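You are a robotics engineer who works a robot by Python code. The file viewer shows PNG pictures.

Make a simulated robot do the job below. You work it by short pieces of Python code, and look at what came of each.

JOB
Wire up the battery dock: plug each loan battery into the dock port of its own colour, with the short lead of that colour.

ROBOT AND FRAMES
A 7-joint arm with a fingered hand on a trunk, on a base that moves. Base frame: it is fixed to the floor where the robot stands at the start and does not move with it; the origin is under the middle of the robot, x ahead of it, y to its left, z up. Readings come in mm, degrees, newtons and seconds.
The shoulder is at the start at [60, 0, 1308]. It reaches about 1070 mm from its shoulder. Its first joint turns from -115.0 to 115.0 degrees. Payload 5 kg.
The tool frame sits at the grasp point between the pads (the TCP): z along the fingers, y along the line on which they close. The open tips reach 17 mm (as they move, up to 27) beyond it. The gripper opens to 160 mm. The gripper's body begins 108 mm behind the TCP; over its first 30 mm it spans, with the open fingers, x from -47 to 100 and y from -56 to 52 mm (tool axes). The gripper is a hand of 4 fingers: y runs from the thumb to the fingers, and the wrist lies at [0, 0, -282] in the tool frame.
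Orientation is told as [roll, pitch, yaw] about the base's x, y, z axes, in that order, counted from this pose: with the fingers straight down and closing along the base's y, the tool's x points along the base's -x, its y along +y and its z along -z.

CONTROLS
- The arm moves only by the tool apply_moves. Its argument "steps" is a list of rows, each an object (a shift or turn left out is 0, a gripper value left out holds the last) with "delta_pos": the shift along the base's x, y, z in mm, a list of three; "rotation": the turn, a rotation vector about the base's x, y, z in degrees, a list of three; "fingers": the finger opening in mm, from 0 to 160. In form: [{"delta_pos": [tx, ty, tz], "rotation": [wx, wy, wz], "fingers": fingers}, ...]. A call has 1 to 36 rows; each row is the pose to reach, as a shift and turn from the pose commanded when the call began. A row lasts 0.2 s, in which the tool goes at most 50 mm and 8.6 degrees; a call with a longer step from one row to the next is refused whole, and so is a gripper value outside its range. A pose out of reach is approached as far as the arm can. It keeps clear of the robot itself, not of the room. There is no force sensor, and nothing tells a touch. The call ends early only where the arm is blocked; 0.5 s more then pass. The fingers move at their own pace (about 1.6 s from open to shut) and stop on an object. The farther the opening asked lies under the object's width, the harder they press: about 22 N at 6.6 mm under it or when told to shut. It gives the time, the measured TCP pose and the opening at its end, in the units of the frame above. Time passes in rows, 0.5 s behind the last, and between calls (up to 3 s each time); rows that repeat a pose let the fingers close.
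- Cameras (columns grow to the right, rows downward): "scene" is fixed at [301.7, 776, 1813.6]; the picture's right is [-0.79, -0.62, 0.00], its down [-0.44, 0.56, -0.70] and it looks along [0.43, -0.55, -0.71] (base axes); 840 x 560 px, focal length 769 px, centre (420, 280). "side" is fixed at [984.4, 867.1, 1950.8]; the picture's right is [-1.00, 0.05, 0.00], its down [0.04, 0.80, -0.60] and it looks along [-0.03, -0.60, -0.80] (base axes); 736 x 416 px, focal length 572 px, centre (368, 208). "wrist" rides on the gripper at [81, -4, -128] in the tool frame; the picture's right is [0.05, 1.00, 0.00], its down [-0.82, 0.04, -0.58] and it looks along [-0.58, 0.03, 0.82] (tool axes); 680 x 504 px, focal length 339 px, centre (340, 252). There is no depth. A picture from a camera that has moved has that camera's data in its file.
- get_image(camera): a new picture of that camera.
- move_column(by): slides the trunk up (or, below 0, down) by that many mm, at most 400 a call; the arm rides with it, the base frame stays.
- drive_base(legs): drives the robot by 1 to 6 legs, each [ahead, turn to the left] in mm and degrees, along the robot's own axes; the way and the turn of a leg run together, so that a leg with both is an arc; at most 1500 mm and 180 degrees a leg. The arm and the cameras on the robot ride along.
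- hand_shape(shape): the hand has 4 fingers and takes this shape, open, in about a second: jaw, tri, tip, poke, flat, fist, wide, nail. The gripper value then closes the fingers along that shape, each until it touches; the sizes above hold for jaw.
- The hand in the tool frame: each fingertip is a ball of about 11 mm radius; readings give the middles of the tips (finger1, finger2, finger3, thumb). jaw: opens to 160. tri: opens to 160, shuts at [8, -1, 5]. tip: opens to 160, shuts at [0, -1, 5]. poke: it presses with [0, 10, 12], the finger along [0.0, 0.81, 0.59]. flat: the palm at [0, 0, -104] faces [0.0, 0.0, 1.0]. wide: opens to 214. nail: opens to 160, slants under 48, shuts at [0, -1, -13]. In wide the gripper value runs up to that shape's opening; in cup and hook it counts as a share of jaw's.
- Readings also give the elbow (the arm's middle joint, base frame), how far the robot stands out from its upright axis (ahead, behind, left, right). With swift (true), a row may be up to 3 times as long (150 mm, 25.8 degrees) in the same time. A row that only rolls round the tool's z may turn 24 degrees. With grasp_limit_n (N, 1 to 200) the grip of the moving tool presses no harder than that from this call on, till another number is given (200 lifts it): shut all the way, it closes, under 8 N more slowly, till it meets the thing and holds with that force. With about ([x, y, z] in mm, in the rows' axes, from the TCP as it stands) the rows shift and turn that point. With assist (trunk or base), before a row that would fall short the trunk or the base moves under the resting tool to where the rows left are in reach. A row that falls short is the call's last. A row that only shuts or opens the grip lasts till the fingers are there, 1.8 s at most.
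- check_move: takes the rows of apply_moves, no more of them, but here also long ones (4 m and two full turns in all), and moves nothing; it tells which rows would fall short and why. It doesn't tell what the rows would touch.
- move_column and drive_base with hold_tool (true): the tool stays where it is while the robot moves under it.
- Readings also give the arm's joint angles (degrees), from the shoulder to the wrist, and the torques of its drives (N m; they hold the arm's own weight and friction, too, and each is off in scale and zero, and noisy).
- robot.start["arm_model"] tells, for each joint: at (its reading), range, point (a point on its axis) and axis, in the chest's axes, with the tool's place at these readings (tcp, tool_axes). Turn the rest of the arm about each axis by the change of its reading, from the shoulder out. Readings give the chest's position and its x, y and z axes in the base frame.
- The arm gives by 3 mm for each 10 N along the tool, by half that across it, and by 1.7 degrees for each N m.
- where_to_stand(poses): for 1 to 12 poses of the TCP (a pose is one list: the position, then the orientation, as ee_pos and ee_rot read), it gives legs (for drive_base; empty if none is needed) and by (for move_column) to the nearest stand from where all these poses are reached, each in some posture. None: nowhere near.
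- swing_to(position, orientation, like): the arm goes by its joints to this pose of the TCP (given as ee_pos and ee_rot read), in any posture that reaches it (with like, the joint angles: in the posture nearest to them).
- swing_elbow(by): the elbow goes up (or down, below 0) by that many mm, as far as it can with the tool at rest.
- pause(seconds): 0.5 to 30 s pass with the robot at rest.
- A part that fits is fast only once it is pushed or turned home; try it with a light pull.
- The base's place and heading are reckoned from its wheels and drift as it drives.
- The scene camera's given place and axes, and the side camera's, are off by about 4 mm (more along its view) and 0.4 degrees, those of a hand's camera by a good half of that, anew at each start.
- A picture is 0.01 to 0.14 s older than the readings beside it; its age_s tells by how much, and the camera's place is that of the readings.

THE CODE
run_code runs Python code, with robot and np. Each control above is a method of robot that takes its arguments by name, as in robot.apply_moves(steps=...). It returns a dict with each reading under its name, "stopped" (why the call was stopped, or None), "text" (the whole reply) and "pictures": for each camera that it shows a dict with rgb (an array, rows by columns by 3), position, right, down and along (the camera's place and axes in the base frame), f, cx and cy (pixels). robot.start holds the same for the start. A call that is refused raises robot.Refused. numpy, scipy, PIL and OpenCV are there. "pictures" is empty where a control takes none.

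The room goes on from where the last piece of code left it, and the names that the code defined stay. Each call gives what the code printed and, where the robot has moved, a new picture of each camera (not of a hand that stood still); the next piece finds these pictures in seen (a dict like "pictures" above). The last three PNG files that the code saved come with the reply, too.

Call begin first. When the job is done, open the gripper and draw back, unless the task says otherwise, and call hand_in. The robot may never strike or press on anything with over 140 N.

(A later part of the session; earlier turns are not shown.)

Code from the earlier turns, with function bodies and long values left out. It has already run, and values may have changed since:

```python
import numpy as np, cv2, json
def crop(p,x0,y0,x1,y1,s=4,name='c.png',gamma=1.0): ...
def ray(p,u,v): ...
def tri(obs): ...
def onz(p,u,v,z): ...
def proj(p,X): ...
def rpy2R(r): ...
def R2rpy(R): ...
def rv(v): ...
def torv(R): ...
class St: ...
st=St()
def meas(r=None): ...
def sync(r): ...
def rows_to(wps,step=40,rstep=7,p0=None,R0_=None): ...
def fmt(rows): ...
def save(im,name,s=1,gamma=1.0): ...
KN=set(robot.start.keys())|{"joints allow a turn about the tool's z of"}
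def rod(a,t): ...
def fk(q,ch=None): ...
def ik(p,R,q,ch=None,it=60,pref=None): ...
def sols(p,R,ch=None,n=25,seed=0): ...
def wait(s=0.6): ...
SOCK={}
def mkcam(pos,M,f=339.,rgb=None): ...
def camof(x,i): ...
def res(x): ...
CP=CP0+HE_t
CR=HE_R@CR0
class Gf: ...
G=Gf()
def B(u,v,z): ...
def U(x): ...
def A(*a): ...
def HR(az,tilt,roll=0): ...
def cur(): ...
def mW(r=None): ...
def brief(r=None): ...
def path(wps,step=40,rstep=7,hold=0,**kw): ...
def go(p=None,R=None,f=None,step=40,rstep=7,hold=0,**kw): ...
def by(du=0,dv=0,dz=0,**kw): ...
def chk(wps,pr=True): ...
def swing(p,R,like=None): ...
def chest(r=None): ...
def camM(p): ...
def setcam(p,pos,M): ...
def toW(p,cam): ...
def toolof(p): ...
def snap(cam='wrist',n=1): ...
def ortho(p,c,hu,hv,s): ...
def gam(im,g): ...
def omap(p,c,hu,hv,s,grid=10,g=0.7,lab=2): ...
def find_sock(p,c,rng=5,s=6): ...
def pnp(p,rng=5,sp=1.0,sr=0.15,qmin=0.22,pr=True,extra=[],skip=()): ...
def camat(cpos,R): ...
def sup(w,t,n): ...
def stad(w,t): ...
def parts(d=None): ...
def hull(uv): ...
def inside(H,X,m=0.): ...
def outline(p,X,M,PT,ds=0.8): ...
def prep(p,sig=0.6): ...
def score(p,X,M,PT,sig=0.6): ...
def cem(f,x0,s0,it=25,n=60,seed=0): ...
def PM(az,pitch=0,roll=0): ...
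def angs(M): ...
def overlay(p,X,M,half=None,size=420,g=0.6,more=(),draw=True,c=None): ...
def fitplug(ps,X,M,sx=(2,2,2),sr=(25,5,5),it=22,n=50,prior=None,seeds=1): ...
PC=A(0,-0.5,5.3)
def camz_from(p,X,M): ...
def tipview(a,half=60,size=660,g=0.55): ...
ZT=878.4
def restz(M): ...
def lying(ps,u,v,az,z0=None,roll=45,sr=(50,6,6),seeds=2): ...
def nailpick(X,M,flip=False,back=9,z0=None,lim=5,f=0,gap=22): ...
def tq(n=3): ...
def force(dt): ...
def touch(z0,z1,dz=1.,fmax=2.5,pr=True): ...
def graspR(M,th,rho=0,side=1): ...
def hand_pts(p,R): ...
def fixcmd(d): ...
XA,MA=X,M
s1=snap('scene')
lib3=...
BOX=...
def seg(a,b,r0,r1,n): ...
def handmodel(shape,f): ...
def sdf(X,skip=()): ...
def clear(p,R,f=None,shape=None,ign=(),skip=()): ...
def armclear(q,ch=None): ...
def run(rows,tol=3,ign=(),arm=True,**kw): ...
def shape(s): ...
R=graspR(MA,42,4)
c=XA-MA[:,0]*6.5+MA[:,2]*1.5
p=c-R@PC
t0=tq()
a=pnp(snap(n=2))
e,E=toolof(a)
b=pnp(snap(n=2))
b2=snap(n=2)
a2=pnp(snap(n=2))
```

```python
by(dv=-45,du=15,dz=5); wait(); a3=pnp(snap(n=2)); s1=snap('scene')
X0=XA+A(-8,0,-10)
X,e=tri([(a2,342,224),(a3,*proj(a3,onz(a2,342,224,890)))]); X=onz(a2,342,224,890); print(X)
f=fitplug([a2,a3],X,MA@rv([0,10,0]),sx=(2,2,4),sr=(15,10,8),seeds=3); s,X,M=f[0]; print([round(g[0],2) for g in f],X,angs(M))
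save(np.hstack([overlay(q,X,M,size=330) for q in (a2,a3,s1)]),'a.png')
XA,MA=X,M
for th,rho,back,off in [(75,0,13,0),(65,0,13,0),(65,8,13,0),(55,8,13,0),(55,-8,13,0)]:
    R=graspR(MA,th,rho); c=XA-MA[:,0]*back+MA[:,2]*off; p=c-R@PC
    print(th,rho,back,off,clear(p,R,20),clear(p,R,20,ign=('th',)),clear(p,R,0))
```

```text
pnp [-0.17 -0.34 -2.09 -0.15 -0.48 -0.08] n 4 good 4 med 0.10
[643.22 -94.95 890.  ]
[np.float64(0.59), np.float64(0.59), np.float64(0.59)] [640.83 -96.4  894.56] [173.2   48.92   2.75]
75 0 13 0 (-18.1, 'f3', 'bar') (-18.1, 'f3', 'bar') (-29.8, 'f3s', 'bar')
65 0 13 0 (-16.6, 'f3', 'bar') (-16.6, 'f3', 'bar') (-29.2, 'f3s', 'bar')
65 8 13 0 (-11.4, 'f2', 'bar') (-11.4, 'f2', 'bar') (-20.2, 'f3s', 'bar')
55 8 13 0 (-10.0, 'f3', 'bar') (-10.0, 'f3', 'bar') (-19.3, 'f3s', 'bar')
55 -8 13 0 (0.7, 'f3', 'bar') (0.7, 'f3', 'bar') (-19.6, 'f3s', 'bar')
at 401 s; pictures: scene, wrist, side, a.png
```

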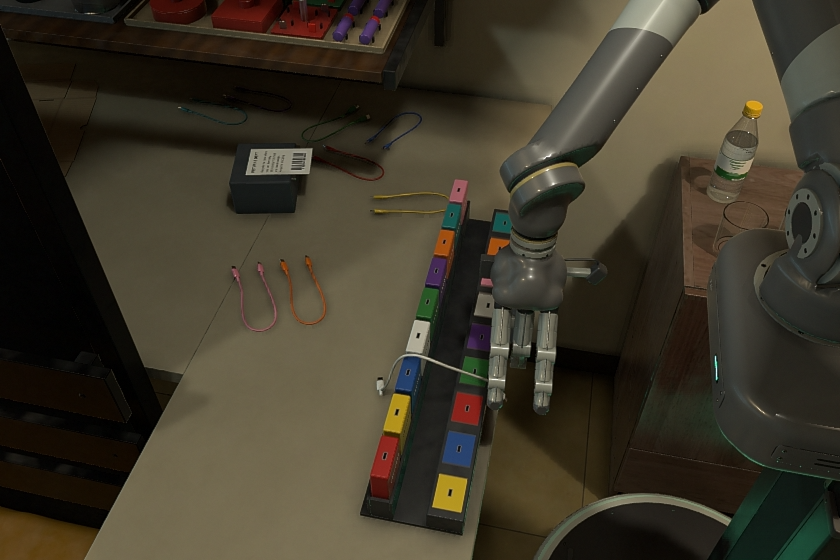

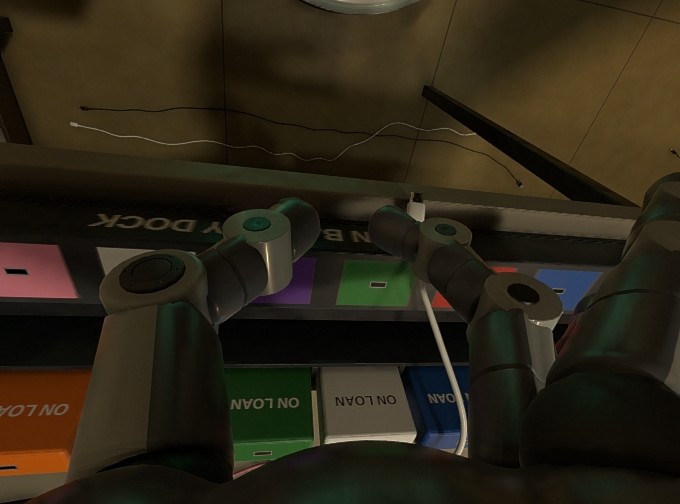

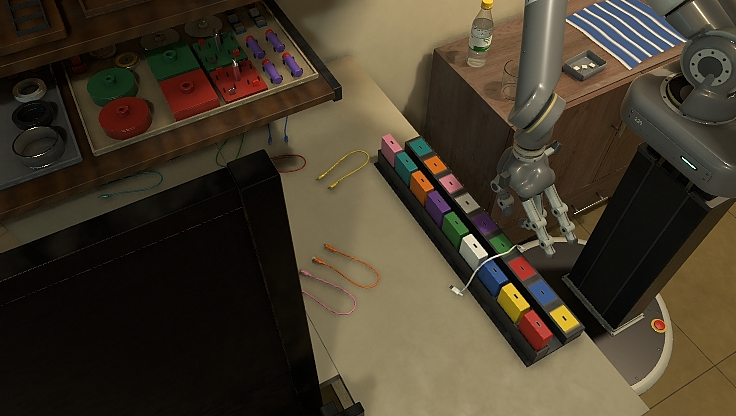

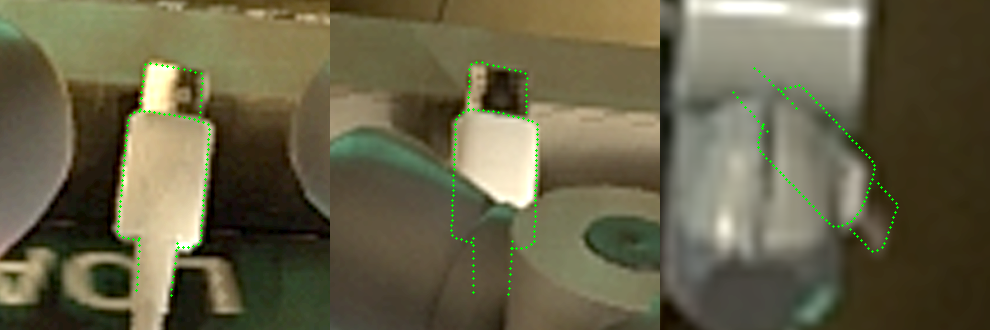

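```python
best=[]
for th in (50,55,60,65):
    for rho in (-20,-15,-10,-5):
        for sk in (-8,0,8):
            R=graspR(MA@rv([0,0,sk]),th,rho); c=XA-MA[:,0]*13; p=c-R@PC
            best.append((clear(p,R,18)[0],th,rho,sk,clear(p,R,18)[1]))
for b in sorted(best,reverse=True)[:14]: print(b)
```

```text
(4.4, 50, -15, -8, 'f2')
(3.7, 50, -10, 0, 'th')
(2.8, 55, -15, -8, 'th')
(2.5, 50, -10, -8, 'f2')
(2.5, 50, -20, -8, 'th')
(2.2, 55, -10, 0, 'th')
(1.7, 50, -15, 0, 'th')
(1.6, 55, -10, -8, 'f2')
(0.7, 60, -10, 0, 'th')
(0.7, 60, -15, -8, 'th')
(0.6, 60, -10, -8, 'f2')
(0.4, 55, -20, -8, 'th')
(0.2, 55, -15, 0, 'th')
(-0.2, 50, -20, 0, 'th')
at 401 s; pictures: none, as the robot has not moved
```

```python
R=graspR(MA,55,-10); c=XA-MA[:,0]*13; p=c-R@PC
go(p+[-14,0,45],R,20); go(p+[-8,0,10],step=10); wait(); a=pnp(snap(n=2)); e,E=toolof(a); d=e-cur()[0]; print('tool-cmd',d)
s,X,M=fitplug([a,a2],XA,MA,sx=(.5,.5,.5),sr=(3,2,2))[0]; print(s,X,angs(M))
t0=tq(); go(p-d*0.7,step=4,tol=0); print(force(tq()-t0)); a=pnp(snap(n=2)); e,E=toolof(a); s,X,M=fitplug([a],X,M,sx=(.5,.5,.5),sr=(3,2,2))[0]; print('pinch in plug frame',M.T@(e+E@PC-X))
go(f=6,grasp_limit_n=200,hold=3,tol=-30); wait(); print(st.r['finger_gap'],st.r['fingertips'],force(tq()-t0))
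by(du=-5,dz=30,step=6); wait(); b=snap(n=3); print(st.r['finger_gap'],st.r['fingertips'])
e2,E2=toolof(b); Xt=E.T@(X-e); Mt=E.T@M
def fmask(p,tips=None):
    e,E=toolof(p); tips=p['tips'] if tips is None else tips; m=np.zeros(p['rgb'].shape[:2],np.float32); d=np.zeros((4,))
    for t,r in ((tips[1],10.2),(tips[3],12.2)):
        C=e+E@t; uv=proj(p,C)-.5; rad=r*p['f']/((C-p['position'])@p['along'])
        cv2.circle(m,tuple(np.round(uv*16).astype(int).tolist()),int(rad*16+16),1,-1,cv2.LINE_8,4)
    p['mask']=m
fmask(b)
f=fitplug([b],e2+E2@Xt,E2@Mt,sx=(1,1,1),sr=(8,6,6),seeds=3)
for s,X2,M2 in f: print(round(s,3),'tip in tool',E2.T@(X2+M2[:,0]*7.3-e2),'pinch in plug',M2.T@(e2+E2@PC-X2),'rel rot',torv(Mt.T@E2.T@M2))
s,X2,M2=f[0]
save(np.hstack([overlay(a,X,M,half=45,size=500),overlay(b,X2,M2,half=45,size=500)]),'a.png')
```

```text
pnp [ 0.27  0.49 -0.96  0.02  0.02  0.1 ] n 2 good 2 med 0.02
tool-cmd [-0.82  0.59  0.57]
0.7184266750510397 [641.04 -95.73 894.23] [171.64  43.44  -3.37]
[-0.04  0.31 -0.99]
pnp [ 0.61  0.56 -0.71 -0.01 -0.   -0.01] n 2 good 2 med 0.01
pinch in plug frame [-11.72   0.5    0.8 ]
8.8 [[30.1, 97.0, 4.1], [0.9, 13.3, 6.1], [-29.6, 117.2, -9.1], [0.0, -16.0, 3.2]] [0.97 2.9  1.88]
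8.8 [[30.2, 95.2, 4.9], [0.9, 13.3, 6.1], [-30.1, 98.9, 3.5], [0.0, -16.0, 3.2]]
0.556 tip in tool [12.41 -2.04 17.92] pinch in plug [-10.42  -0.62  -1.15] rel rot [18.35 -2.01  5.36]
0.556 tip in tool [12.34 -2.06 18.01] pinch in plug [-10.44  -0.62  -1.06] rel rot [18.35 -1.96  5.41]
0.544 tip in tool [11.97 -1.95 19.12] pinch in plug [-11.02  -0.53   0.7 ] rel rot [ 9.92 -4.9   4.62]
at 413 s; pictures: scene, wrist, side, a.png
```

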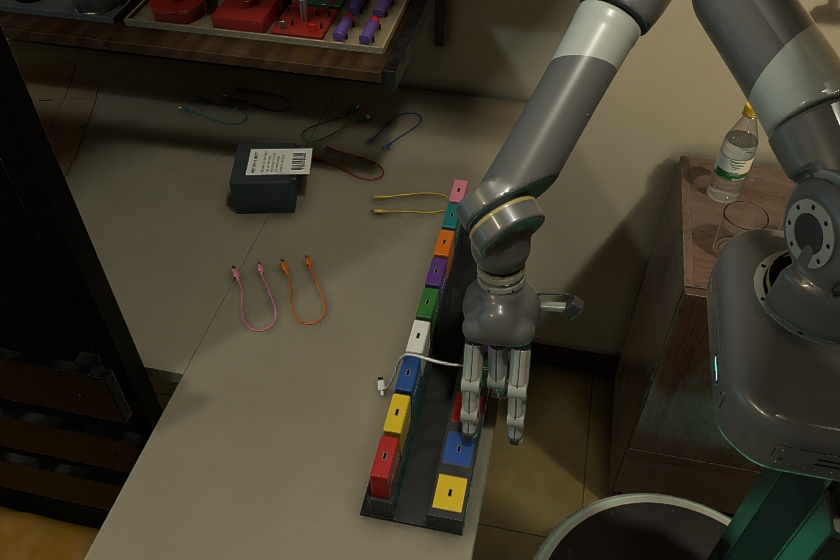

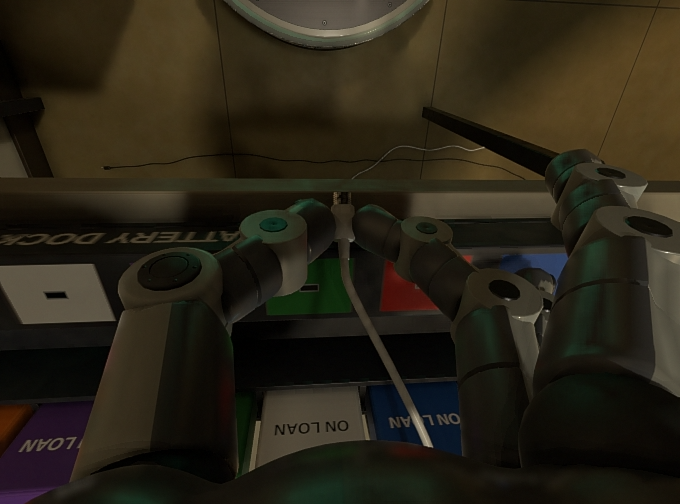

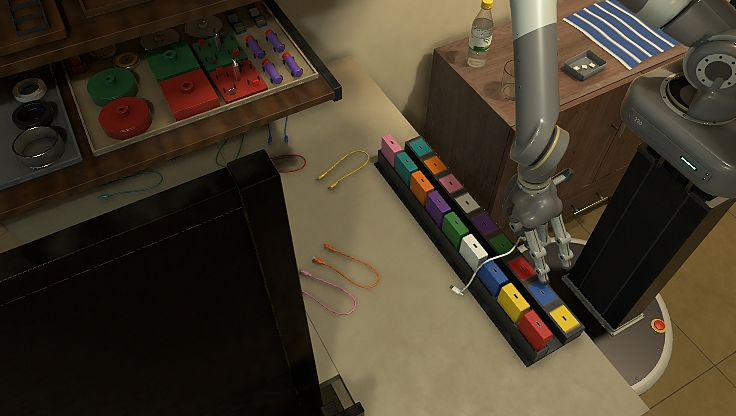

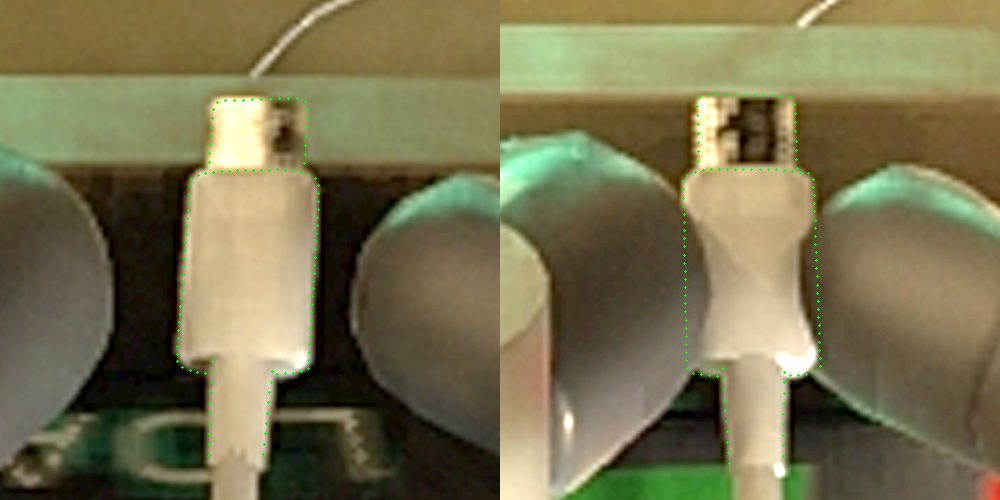

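```python
Xt,Mt=E2.T@(X2-e2),E2.T@M2
def toolfor(X,M): R=M@Mt.T; return X-R@Xt,R
go([700,-80,1060],step=12); go([760,-30,1230],step=16)
Sc=snap('scene'); vp=Sc['position']+Sc['along']*250
for r in (0,-50,50):
    print(r); chk([([700,100,1400],HR(-40,0)),toolfor(vp,PM(90,0,r))])
print(toolfor(vp,PM(90,0,0))); brief()
```

```text
0
every row is in reach
-50
every row is in reach
50
every row is in reach
(array([ 657.23,  385.51, 1640.77]), array([[-0.01,  1.  ,  0.08],
       [ 0.65, -0.06,  0.76],
       [ 0.76,  0.06, -0.65]]))
t 418.5 at [ 758.6  -31.9 1231.3] err [-1.4 -1.9  1.3] rerr [-0.2  0.2 -0. ] gap 8.8 q [ 60  47  90 109 -69  93 -74] elb [ 488. -302. 1579.]
at 419 s; pictures: scene, wrist, side
```

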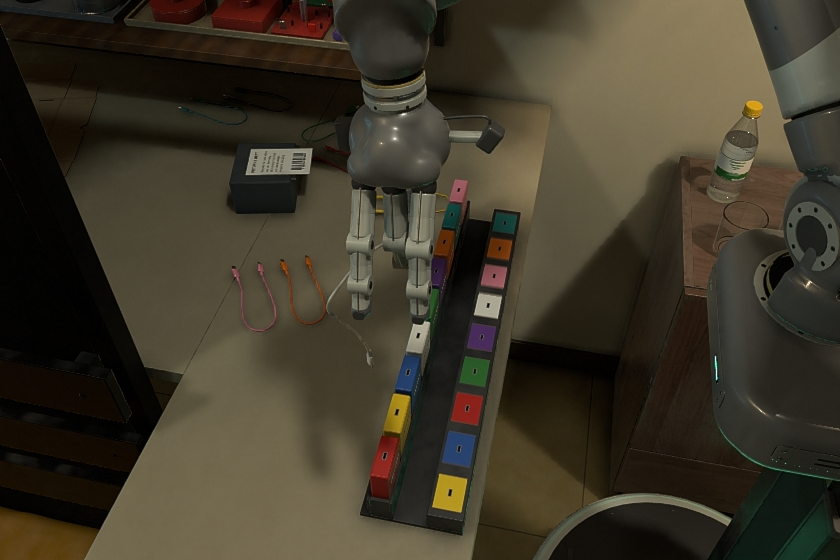

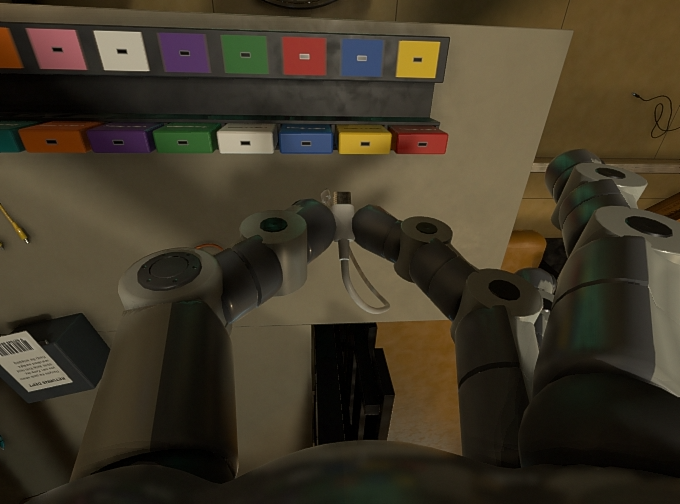

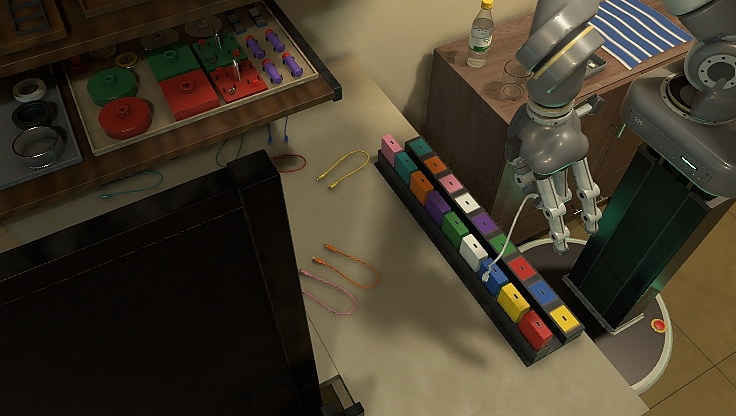

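```python
go([720,100,1400],HR(-40,0),step=20); vw=[];ww=[]
for r in (-50,50):
    go(*toolfor(vp,PM(90,0,r)),step=20); wait(1); q=snap('scene',n=2); w=snap(n=2); fmask(w); q['tool']=toolof(w); vw.append(q); ww.append(w)
brief()
ims=[]
for q,w in zip(vw,ww):
    e,E=q['tool']; f=fitplug([q],e+E@Xt,E@Mt,sx=(3,3,3),sr=(10,6,6),seeds=4)
    for s,X,M in f[:3]: print('scene',round(s,3),E.T@(X-e)-Xt,torv(Mt.T@E.T@M))
    ims.append(overlay(q,*f[0][1:],size=340))
    f=fitplug([w],e+E@Xt,E@Mt,sx=(1,1,1),sr=(10,6,6),seeds=3)
    for s,X,M in f[:3]: print('wrist',round(s,3),E.T@(X-e)-Xt,torv(Mt.T@E.T@M))
    ims.append(overlay(w,*f[0][1:],size=340))
save(np.hstack(ims),'a.png')
```

```text
t 435.3 at [ 657.3  385.5 1638.9] err [-1.5  0.  -0.5] rerr [-0.   0.2  0. ] gap 8.9 q [ 16  39  89  63 -16  95  57] elb [ 555. -107. 1613.] 
scene 0.516 [-0.21 -1.81  2.41] [ 1.45  0.77 -0.31]
scene 0.514 [ 1.78 -0.86  2.92] [-0.44 -0.63 -1.52]
scene 0.514 [-4.3  -4.07  1.7 ] [ 1.2   0.89 -0.76]
wrist 0.524 [ 0.46  0.05 -0.78] [-0.55 -0.67 -1.58]
wrist 0.523 [ 0.36  0.07 -0.58] [ 0.36 -0.33 -1.56]
wrist 0.521 [ 0.   -0.04  0.01] [-2.48  2.76 -1.76]
scene 0.454 [-7.21  5.93  7.14] [ 5.15  4.68 12.37]
scene 0.443 [-7.02  7.26  9.23] [ 3.22 10.15  2.19]
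scene 0.438 [-8.62  5.07  1.96] [-7.72 -7.78 13.93]
wrist 0.576 [-2.07  0.4   4.8 ] [ 28.75 -12.26   3.94]
wrist 0.573 [-1.13  0.35  3.08] [ 32.78 -12.8    5.06]
wrist 0.563 [0.21 0.23 0.17] [29.07 -8.04  2.75]
at 436 s; pictures: scene, wrist, side, a.png
```

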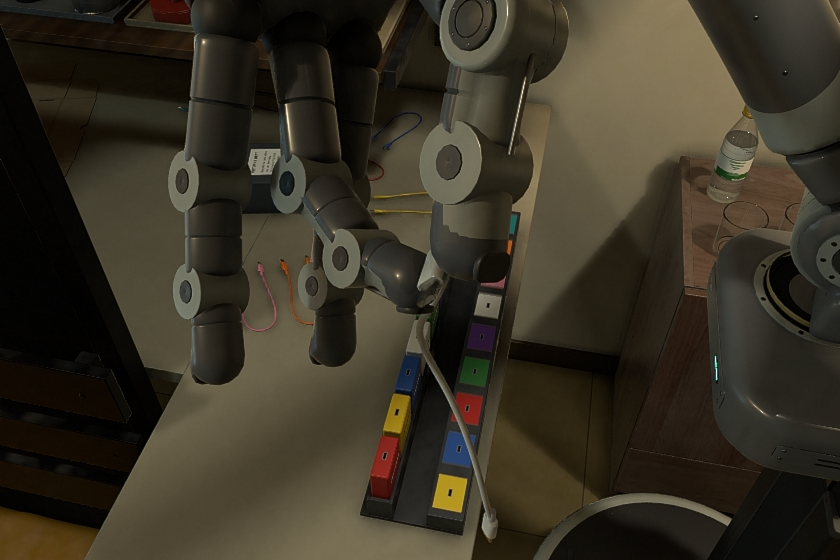

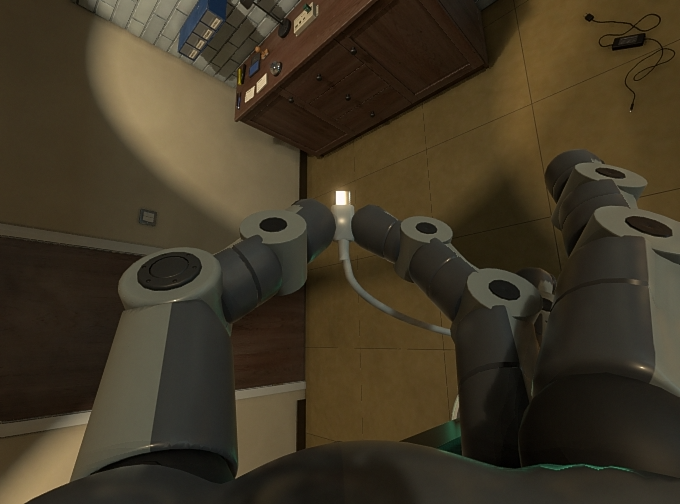

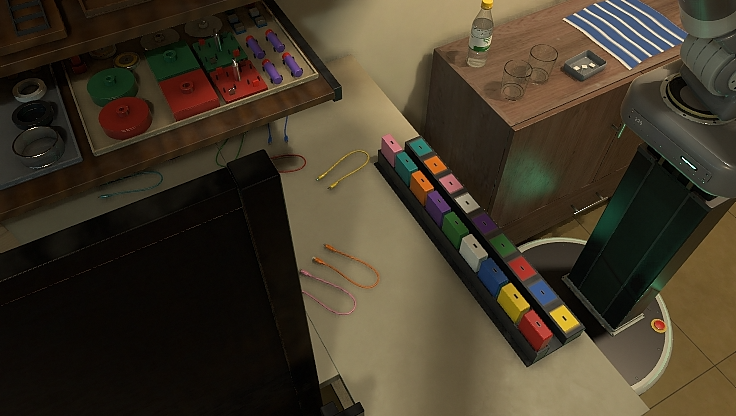

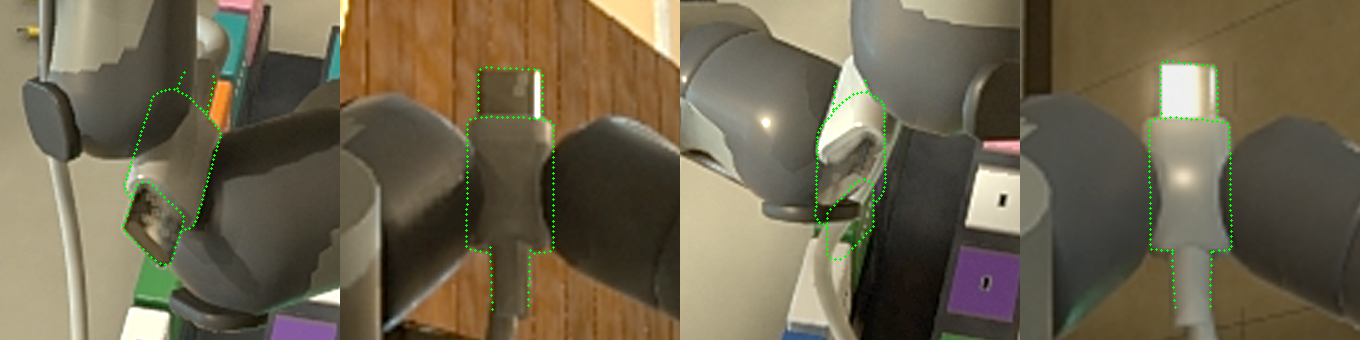

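```python
ims=[];ims2=[]
for i in range(4):
    wait(2); w=snap(n=2); q=snap('scene',n=2); e,E=toolof(w); print(st.r['finger_gap'])
    ims.append(overlay(w,e+E@Xt,E@Mt,size=340,draw=False)); ims2.append(overlay(q,e+E@Xt,E@Mt,size=340,draw=False))
save(np.vstack([np.hstack(ims),np.hstack(ims2)]),'a.png')
```

```text
8.4
8.8
8.8
8.8
at 445 s; pictures: scene, wrist, side, a.png
```

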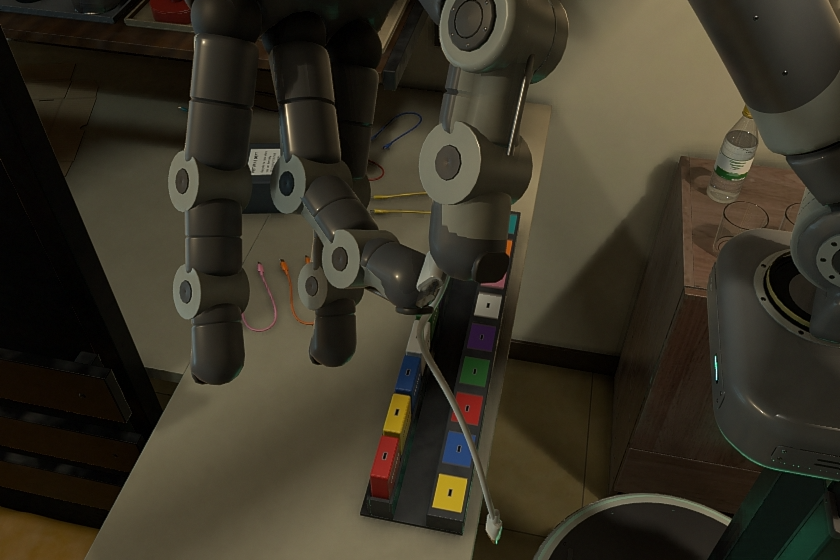

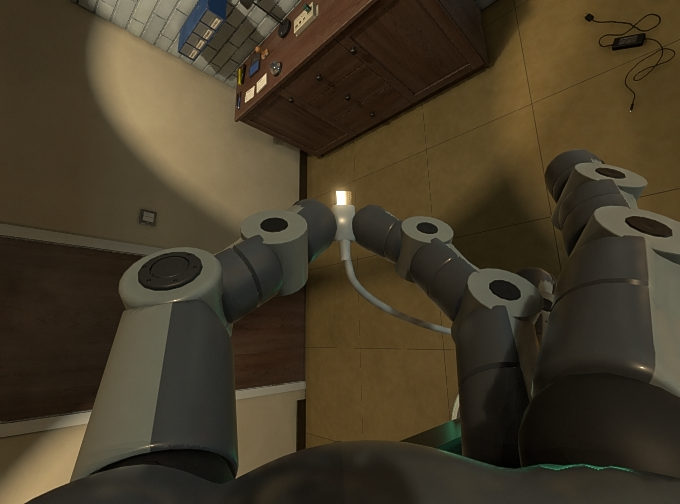

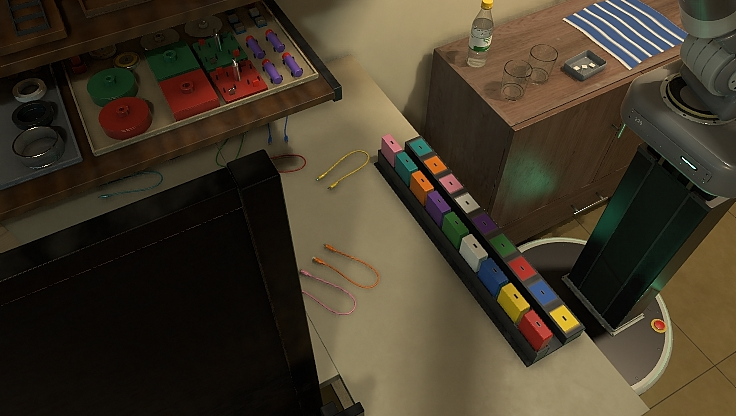

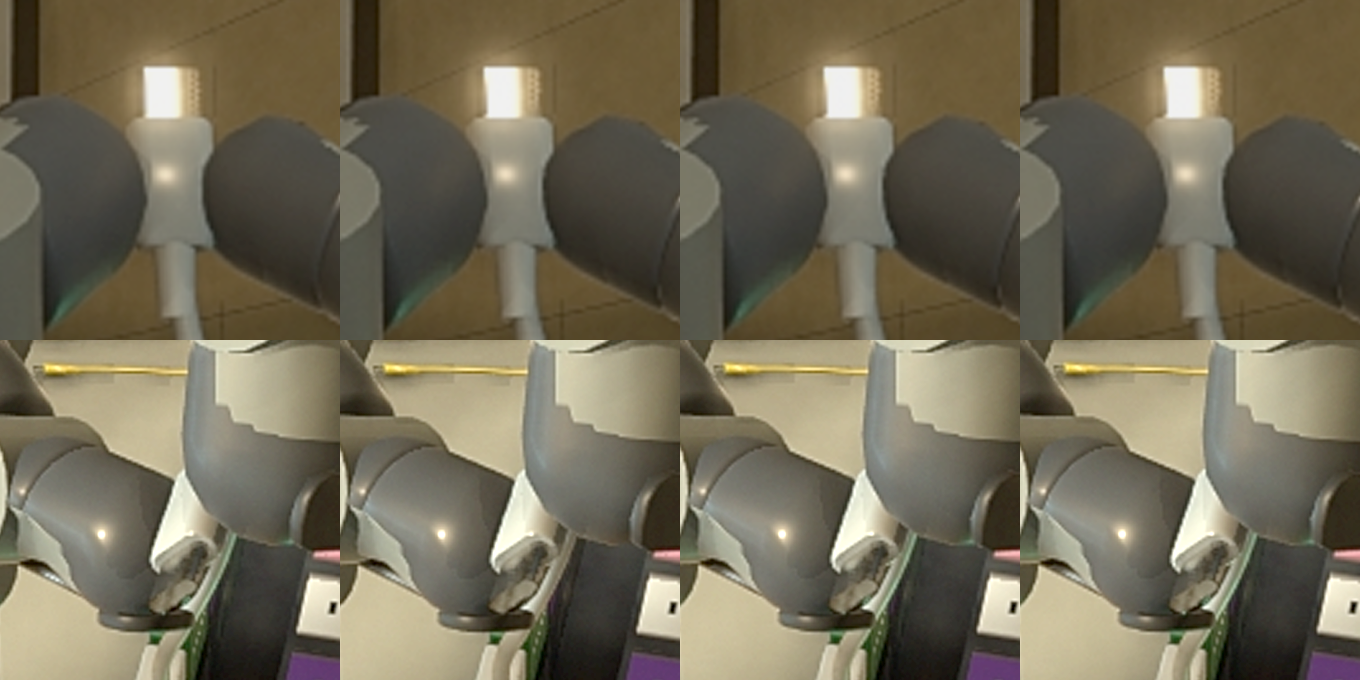

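```python
q=snap('scene',n=3); w=snap(n=3); fmask(w); e,E=toolof(w)
X0=e+E@Xt; c=proj(q,X0-E@Mt[:,0]*6); half=int(22*q['f']/((X0-q['position'])@q['along']))
px=c+(A(180,225)-170)*2*half/340
o,d=ray(q,*px); X0=o+d*np.linalg.norm(X0-o)
f=fitplug([q],X0,E@Mt,sx=(1,1,1),sr=(12,6,6),seeds=4)
for s,X,M in f: print('scene',round(s,3),E.T@(X-e)-Xt,torv(Mt.T@E.T@M))
save(np.hstack([overlay(q,*f[0][1:],size=450),overlay(q,X0,E@Mt,size=450),overlay(w,e+E@Xt,E@Mt,size=450)]),'a.png')
```

```text
scene 0.529 [-0.96 -2.11  4.37] [16.89 -3.89 33.23]
scene 0.451 [-2.2  -1.54  2.75] [-3.95 -0.24  0.31]
scene 0.451 [-2.43 -1.3   2.7 ] [-4.07 -0.24  0.53]
scene 0.45 [-2.32 -1.41  2.73] [-4.17 -0.01  0.06]
at 445 s; pictures: a.png
```

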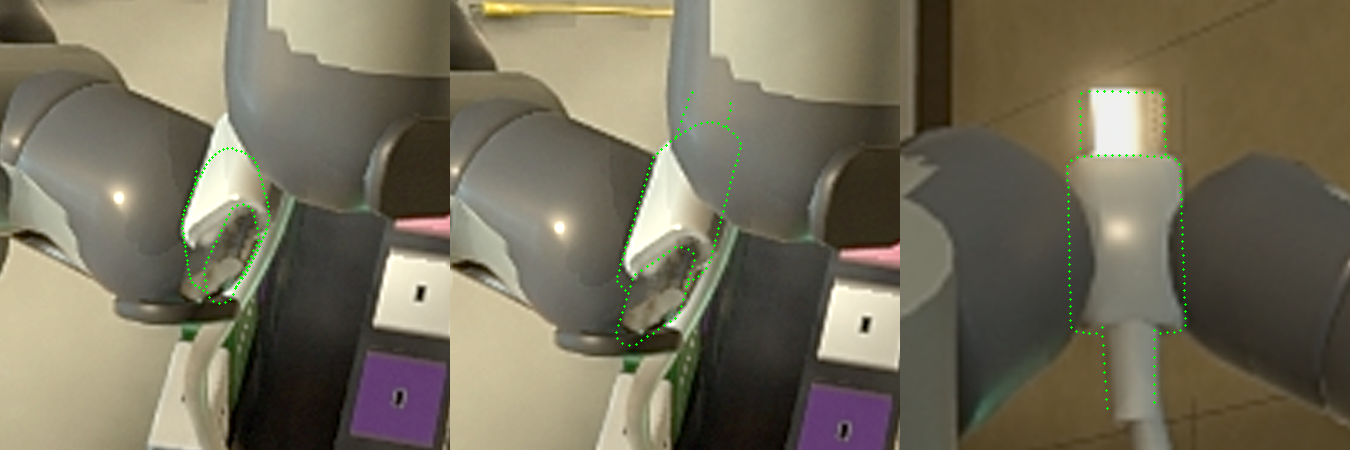

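```python
go([760,100,1400],HR(-40,0),step=20); go([900,-150,1220],HR(0,15),step=20); brief()
def drive(legs,**kw):
    r=robot.drive_base(legs=legs,**kw); sync(r); 
    b=r['robot x, y, heading']; print('base',U([b[0],b[1],0])[:2].round(0),round(b[2]-np.degrees(np.arctan2(G.T[1,0],G.T[0,0])),1),r['stopped'] or ''); return r
def reloc(ps,rng=12):
    ds=[]
    for p in ps:
        q=pnp(pnp(p,rng=rng,sp=8,sr=.5,pr=False),rng=3,sp=1,sr=.2)
        if q.get('good',0)>=5: ds.append((p['position'],q['position'],torv(camM(q)@camM(p).T)[2]))
    yaw=np.mean([d[2] for d in ds]); Rz=rv([0,0,yaw]); t=np.mean([d[1]-Rz@d[0] for d in ds],0); t[2]=0
    # true = Rz@old+t
    G.T=G.T@Rz.T; G.t=G.t-G.T@t
    print('reloc yaw',round(yaw,2),'shift',np.mean([d[1]-d[0] for d in ds],0))
drive([[-90,0]])
ps=[]
for v in (-200,-150):
    go([790,v,1190],HR(0,0),step=15); wait(); ps.append(snap())
reloc(ps)
swing(*cur(),like=st.r['joint angles']); brief()
```

```text
t 454.2 at [ 898.9 -150.  1219.8] err [-1.1 -0.  -0.2] rerr [-0.3 -0.2 -0.1] gap 8.8 q [ 64  57  90 103 -92  84 -76] elb [ 490. -355. 1520.] 
base [163. -78.] -0.2 
pnp [ 0.   -0.14 -0.01  0.02 -0.    0.  ] n 9 good 9 med 0.07
pnp [ 0.02 -0.05 -0.12  0.01  0.    0.01] n 8 good 8 med 0.04
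reloc yaw 0.04 shift [1.14 0.76 0.73]
t 462.1 at [ 791.3 -149.  1190. ] err [ 0.1  0.1 -0. ] rerr [ 0.1 -0.1  0. ] gap 8.7 q [ 55  55  79  93 -84  95 -88] elb [ 443. -318. 1527.]
at 462 s; pictures: scene, wrist, side
```

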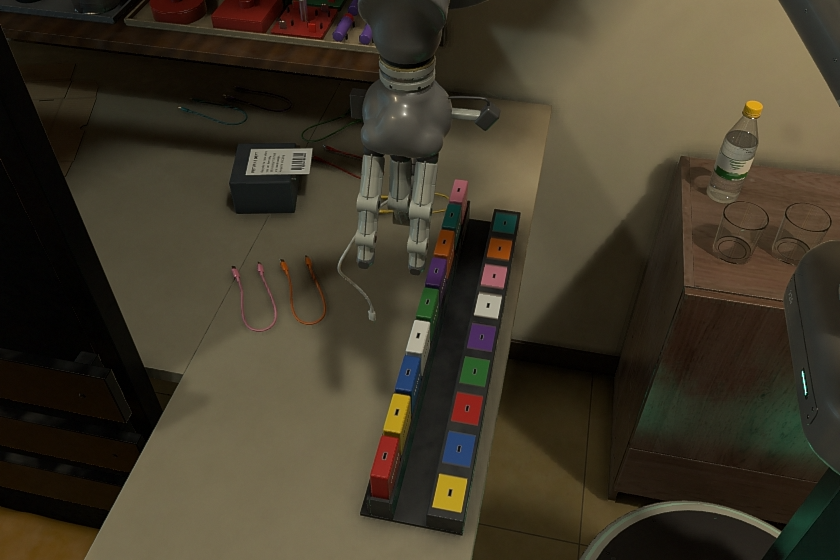

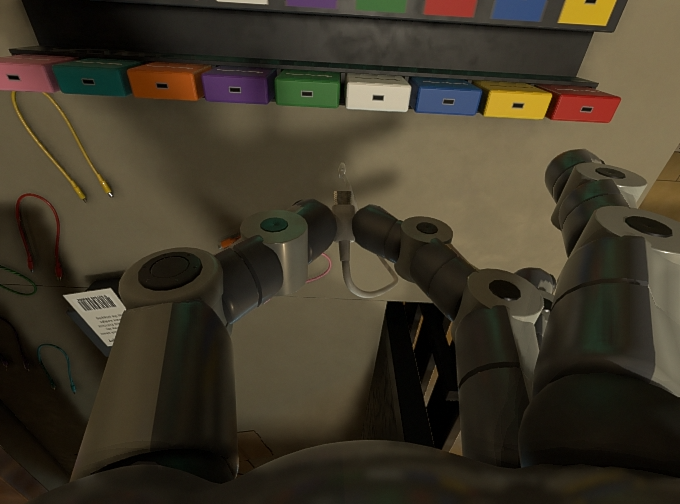

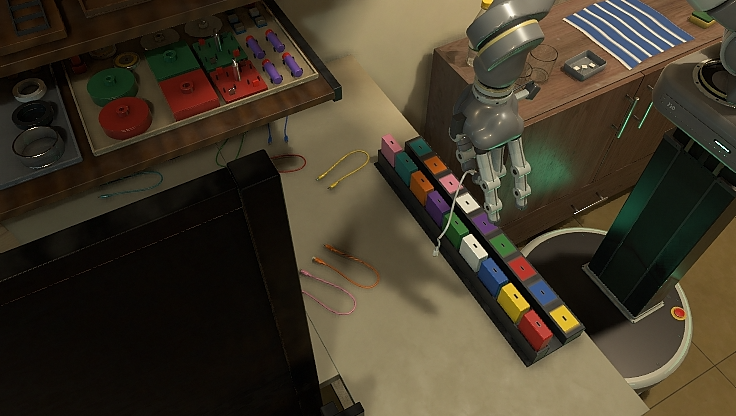

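```python
MD=PM(180,90,0)
def attip(tip,M=None):
    M=MD if M is None else M
    return toolfor(np.array(tip,float)-M[:,0]*7.3,M)
sk=SOCK['Pwhite']
p,R=attip(sk+[0,0,20]); print(p,R,clear(p,R,0),clear(*attip(sk),0),clear(*attip(sk-[0,0,3]),0))
chk([attip([830,-248,1180]),attip([760,-248,1060]),(p,R)])
st.f=0
go(*attip([830,-248,1190]),step=16); go(*attip([830,-248,1110]),step=12); go(*attip([720,-248,1040]),step=12); go(*attip(sk+[0,0,50]),step=10); go(p,R,step=8); wait(); brief()
w=pnp(snap(n=3)); fmask(w); e,E=toolof(w); print(e-cur()[0],torv(E@cur()[1].T))
f=fitplug([w],e+E@Xt,E@Mt,sx=(.7,.7,.7),sr=(8,5,4),seeds=3)
for s,X,M in f: print(round(s,3),'tip-sock',X+M[:,0]*7.3-sk,torv(M@MD.T))
def rect(c,a=4.3,b=1.6): return [c+A(b*i,a*j,0) for i,j in ((1,1),(1,-1),(-1,-1),(-1,1))]
save(overlay(w,*f[0][1:],half=75,size=750,more=[(rect(sk),(255,0,0))]),'a.png')
```

```text
[ 685.64 -247.02  959.16] [[-0.76 -0.06  0.65]
 [-0.01  1.    0.08]
 [-0.65  0.06 -0.76]] (14.6, 'f1snail', 'bar') (-3.2, 'f1s', 'bar') (-4.5, 'f1s', 'bar')
every row is in reach
t 474.3 at [ 686.7 -247.8  959.4] err [ 1.1 -0.8  0.2] rerr [ 0.1 -0.1  0.2] gap 9.5 q [ 100   86   64  136 -151   44  -45] elb [ 193. -467. 1323.] 
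pnp [-0.8  -0.34 -1.46  0.03  0.08 -0.12] n 4 good 2 med 0.51
[-1.74  0.27 -1.16] [-0.1  -0.07  0.15]
0.558 tip-sock [-5.08 -0.69 19.86] [-0.48  3.92  7.41]
0.558 tip-sock [-5.05 -0.69 19.86] [-0.44  3.81  7.16]
0.556 tip-sock [-4.31 -0.6  19.53] [-0.58  4.24  6.51]
at 474 s; pictures: scene, wrist, side, a.png
```

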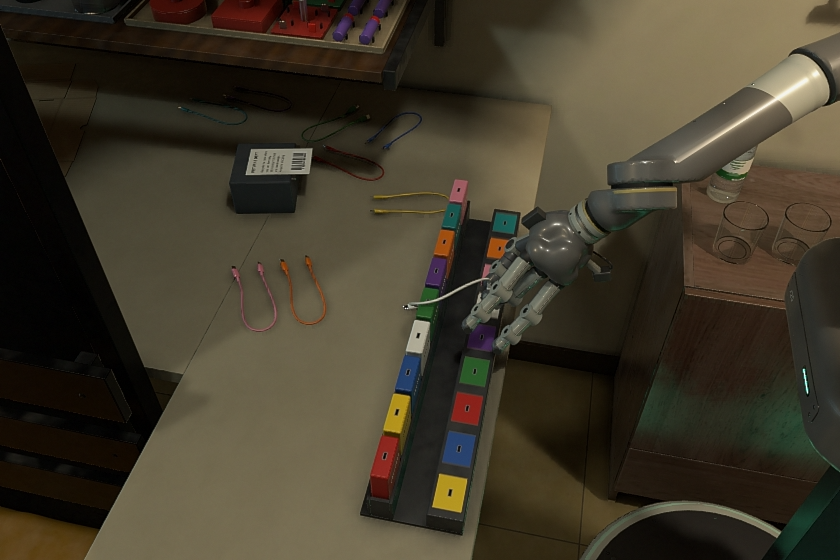

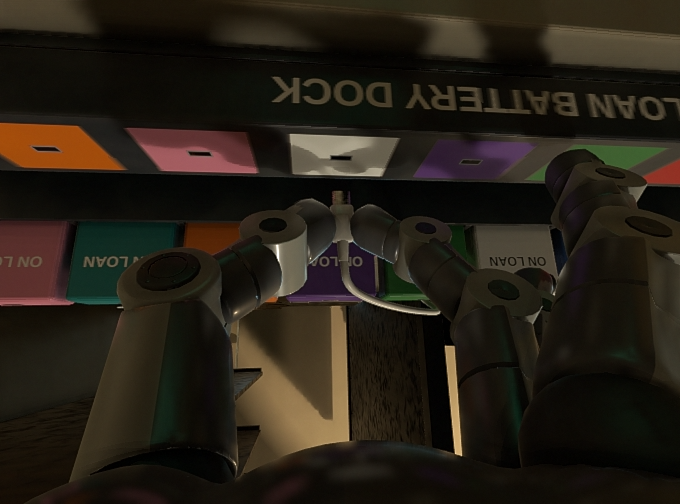

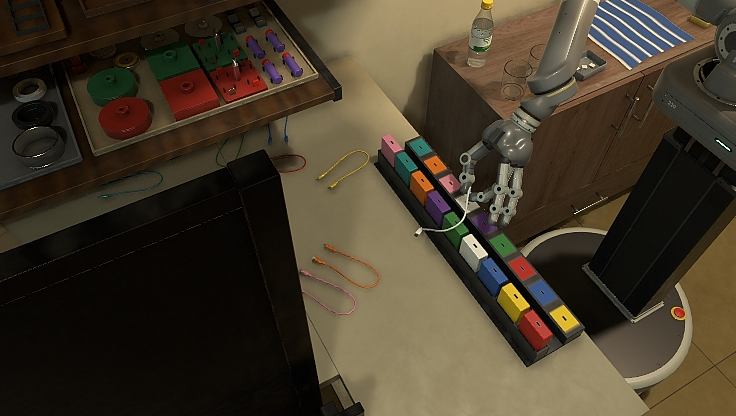

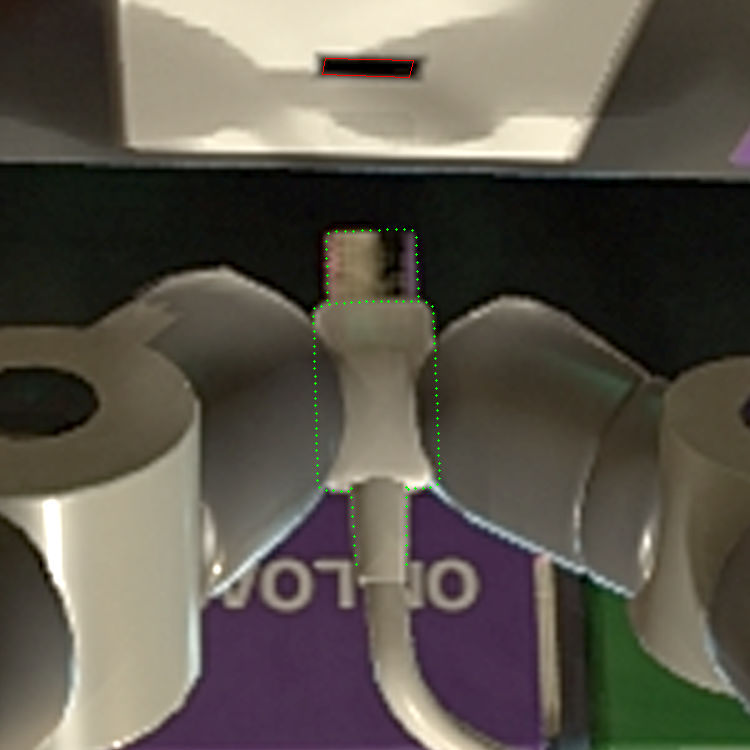

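```python
def intool(p):
    q={k:v for k,v in p.items() if k not in ('position','right','down','along')}; setcam(q,CP.copy(),CR.copy())
    if q.get('mask') is None: fmask(q)
    return q
def pinchc(tips): return (tips[1]*12.5+tips[3]*10.5)/23
def handfit(ws,X0,M0,sx=(.7,.7,.7),sr=(8,5,4),seeds=2,sn=1.0):
    qs=[intool(w) for w in ws]; pc=np.mean([pinchc(w['tips']) for w in ws],0)*0.5+0.5*A(0,-1,4.8)
    rayd=(pc-CP)/np.linalg.norm(pc-CP)
    def pr(X,M):
        d=pc-X; d=d-M[:,0]*(d@M[:,0]); d[1]=0
        return 0.004*(d@d)/sn**2
    return fitplug(qs,X0,M0,sx=sx,sr=sr,prior=pr,seeds=seeds),pc
hw=[b,ww[0],ps[0],w]
f,pc=handfit(hw,Xt,Mt,seeds=3)
for s,X,M in f: print(round(s,3),X-Xt,torv(Mt.T@M),'pinch',M.T@(pc-X))
for h in hw:
    s,X,M=handfit([h],Xt,Mt,seeds=1)[0][0]; print('single',round(s,3),X-Xt,torv(Mt.T@M))
save(np.hstack([overlay(intool(h),*f[0][1:],size=340) for h in hw]),'a.png')
```

```text
0.504 [ 0.27 -0.09 -0.26] [ 7.28 -2.19  0.55] pinch [-10.74  -0.63  -0.43]
0.503 [ 0.24 -0.07 -0.18] [ 1.23 -3.35  0.35] pinch [-10.78  -0.56  -0.2 ]
0.502 [ 0.08 -0.07  0.13] [-2.02 -1.87  0.34] pinch [-10.9   -0.51  -0.19]
single 0.555 [-0.2  -0.04  0.44] [-0.77 -0.34  0.12]
single 0.521 [-0.04  0.11  0.14] [-0.42 -0.6  -1.59]
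single 0.483 [ 0.23  0.06 -0.23] [10.1  -3.8   1.45]
single 0.552 [ 0.46 -0.56 -0.58] [-1.57 -3.53  0.87]
at 474 s; pictures: a.png
```

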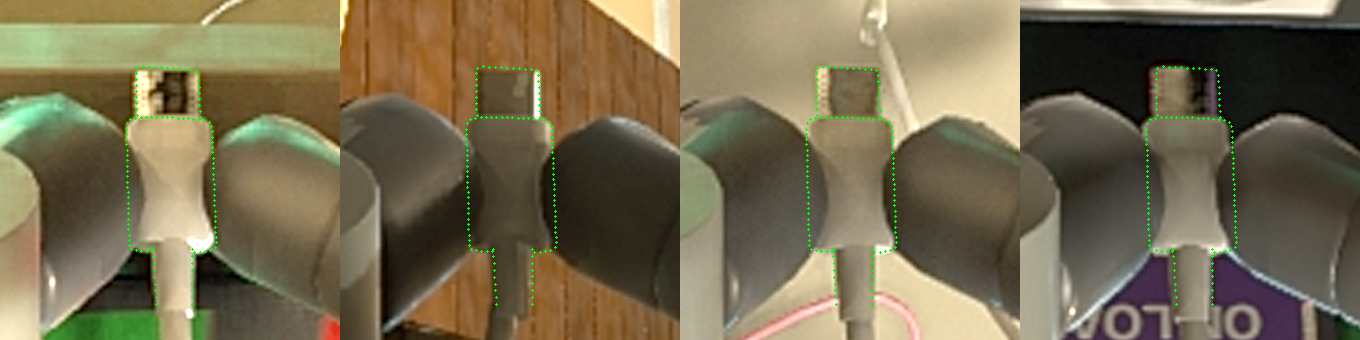

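```python
Xt,Mt=f[1][1],f[1][2]
def look(key,pr=True,n=2):
    global Xt,Mt
    sk=SOCK[key]; w=pnp(snap(n=n),rng=3,pr=False,skip=() if (cur()[0]+cur()[1]@(Xt+Mt[:,0]*7.3))[2]-sk[2]>2.5 else (key,)); fmask(w); q=intool(w); PT=parts()
    def pose(x):
        M=rv(x[2]*CR[:,2])@Mt; return Xt+x[0]*CR[:,0]+x[1]*CR[:,1]+(M-Mt)[:,0]*6,M
    s,x=cem(lambda x: score(q,*pose(x),PT,0.6),[0,0,0],[.5,.5,1.5],10,40); Xt,Mt=pose(x)
    e,E=toolof(w); X,M=e+E@Xt,E@Mt; d=X+M[:,0]*7.3-sk
    if pr: print('tip-sock',d.round(2),'slip',x.round(2),'s %.2f'%s,'good',w.get('good'),'tool-cmd',(e-cur()[0]).round(1))
    return d,w,X,M
def lookim(key,w,X,M,size=440,half=45): return overlay(w,X,M,half=half,size=size,more=[(rect(SOCK[key]),(255,0,0))],c=proj(w,X+M[:,0]*2))
d,w,X,M=look('Pwhite'); by(-d[0],-d[1],6-d[2],step=5,tol=-10); wait()
d,w,X,M=look('Pwhite'); by(-d[0],-d[1],3.2-d[2],step=5,tol=-10); wait()
d,w,X,M=look('Pwhite'); ims=[lookim('Pwhite',w,X,M)]; t0=tq(4)
for i in range(9):
    by(0,0,-0.6,tol=-10); F=force(tq(2)-t0); d,w,X,M=look('Pwhite',n=1); print('   F',F.round(1),st.r['fingertips'][0])
    if F[2]>3: break
ims.append(lookim('Pwhite',w,X,M)); save(np.hstack(ims),'a.png',1.5)
```

```text
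tip-sock [-2.17  0.22 19.  ] slip [-0.35 -0.04 -0.52] s 0.55 good 1 tool-cmd [-1.5  0.9 -0.9]
tip-sock [-1.13  0.03  7.26] slip [-0.02 -0.01  0.  ] s 0.54 good 2 tool-cmd [-2.6  0.8  0.3]
tip-sock [2.74 0.4  6.63] slip [-0.05  0.04  0.43] s 0.47 good None tool-cmd [0.1 1.  3.7]
tip-sock [2.53 0.98 6.22] slip [ 0.02 -0.01  0.24] s 0.48 good None tool-cmd [-0.   1.4  3.9]
   F [ 0.2 -0.6  0.8] [30.4, 95.8, 3.5]
tip-sock [0.57 0.7  4.91] slip [ 0.02  0.   -0.33] s 0.48 good None tool-cmd [-2.   1.1  3.2]
   F [ 0.4 -0.9  2.2] [30.4, 95.8, 3.5]
tip-sock [0.79 0.87 4.69] slip [-0.01  0.04 -0.02] s 0.48 good None tool-cmd [-1.8  1.3  3.6]
   F [-0.9 -1.4  3.6] [30.4, 95.8, 3.5]
at 482 s; pictures: scene, wrist, side, a.png
```

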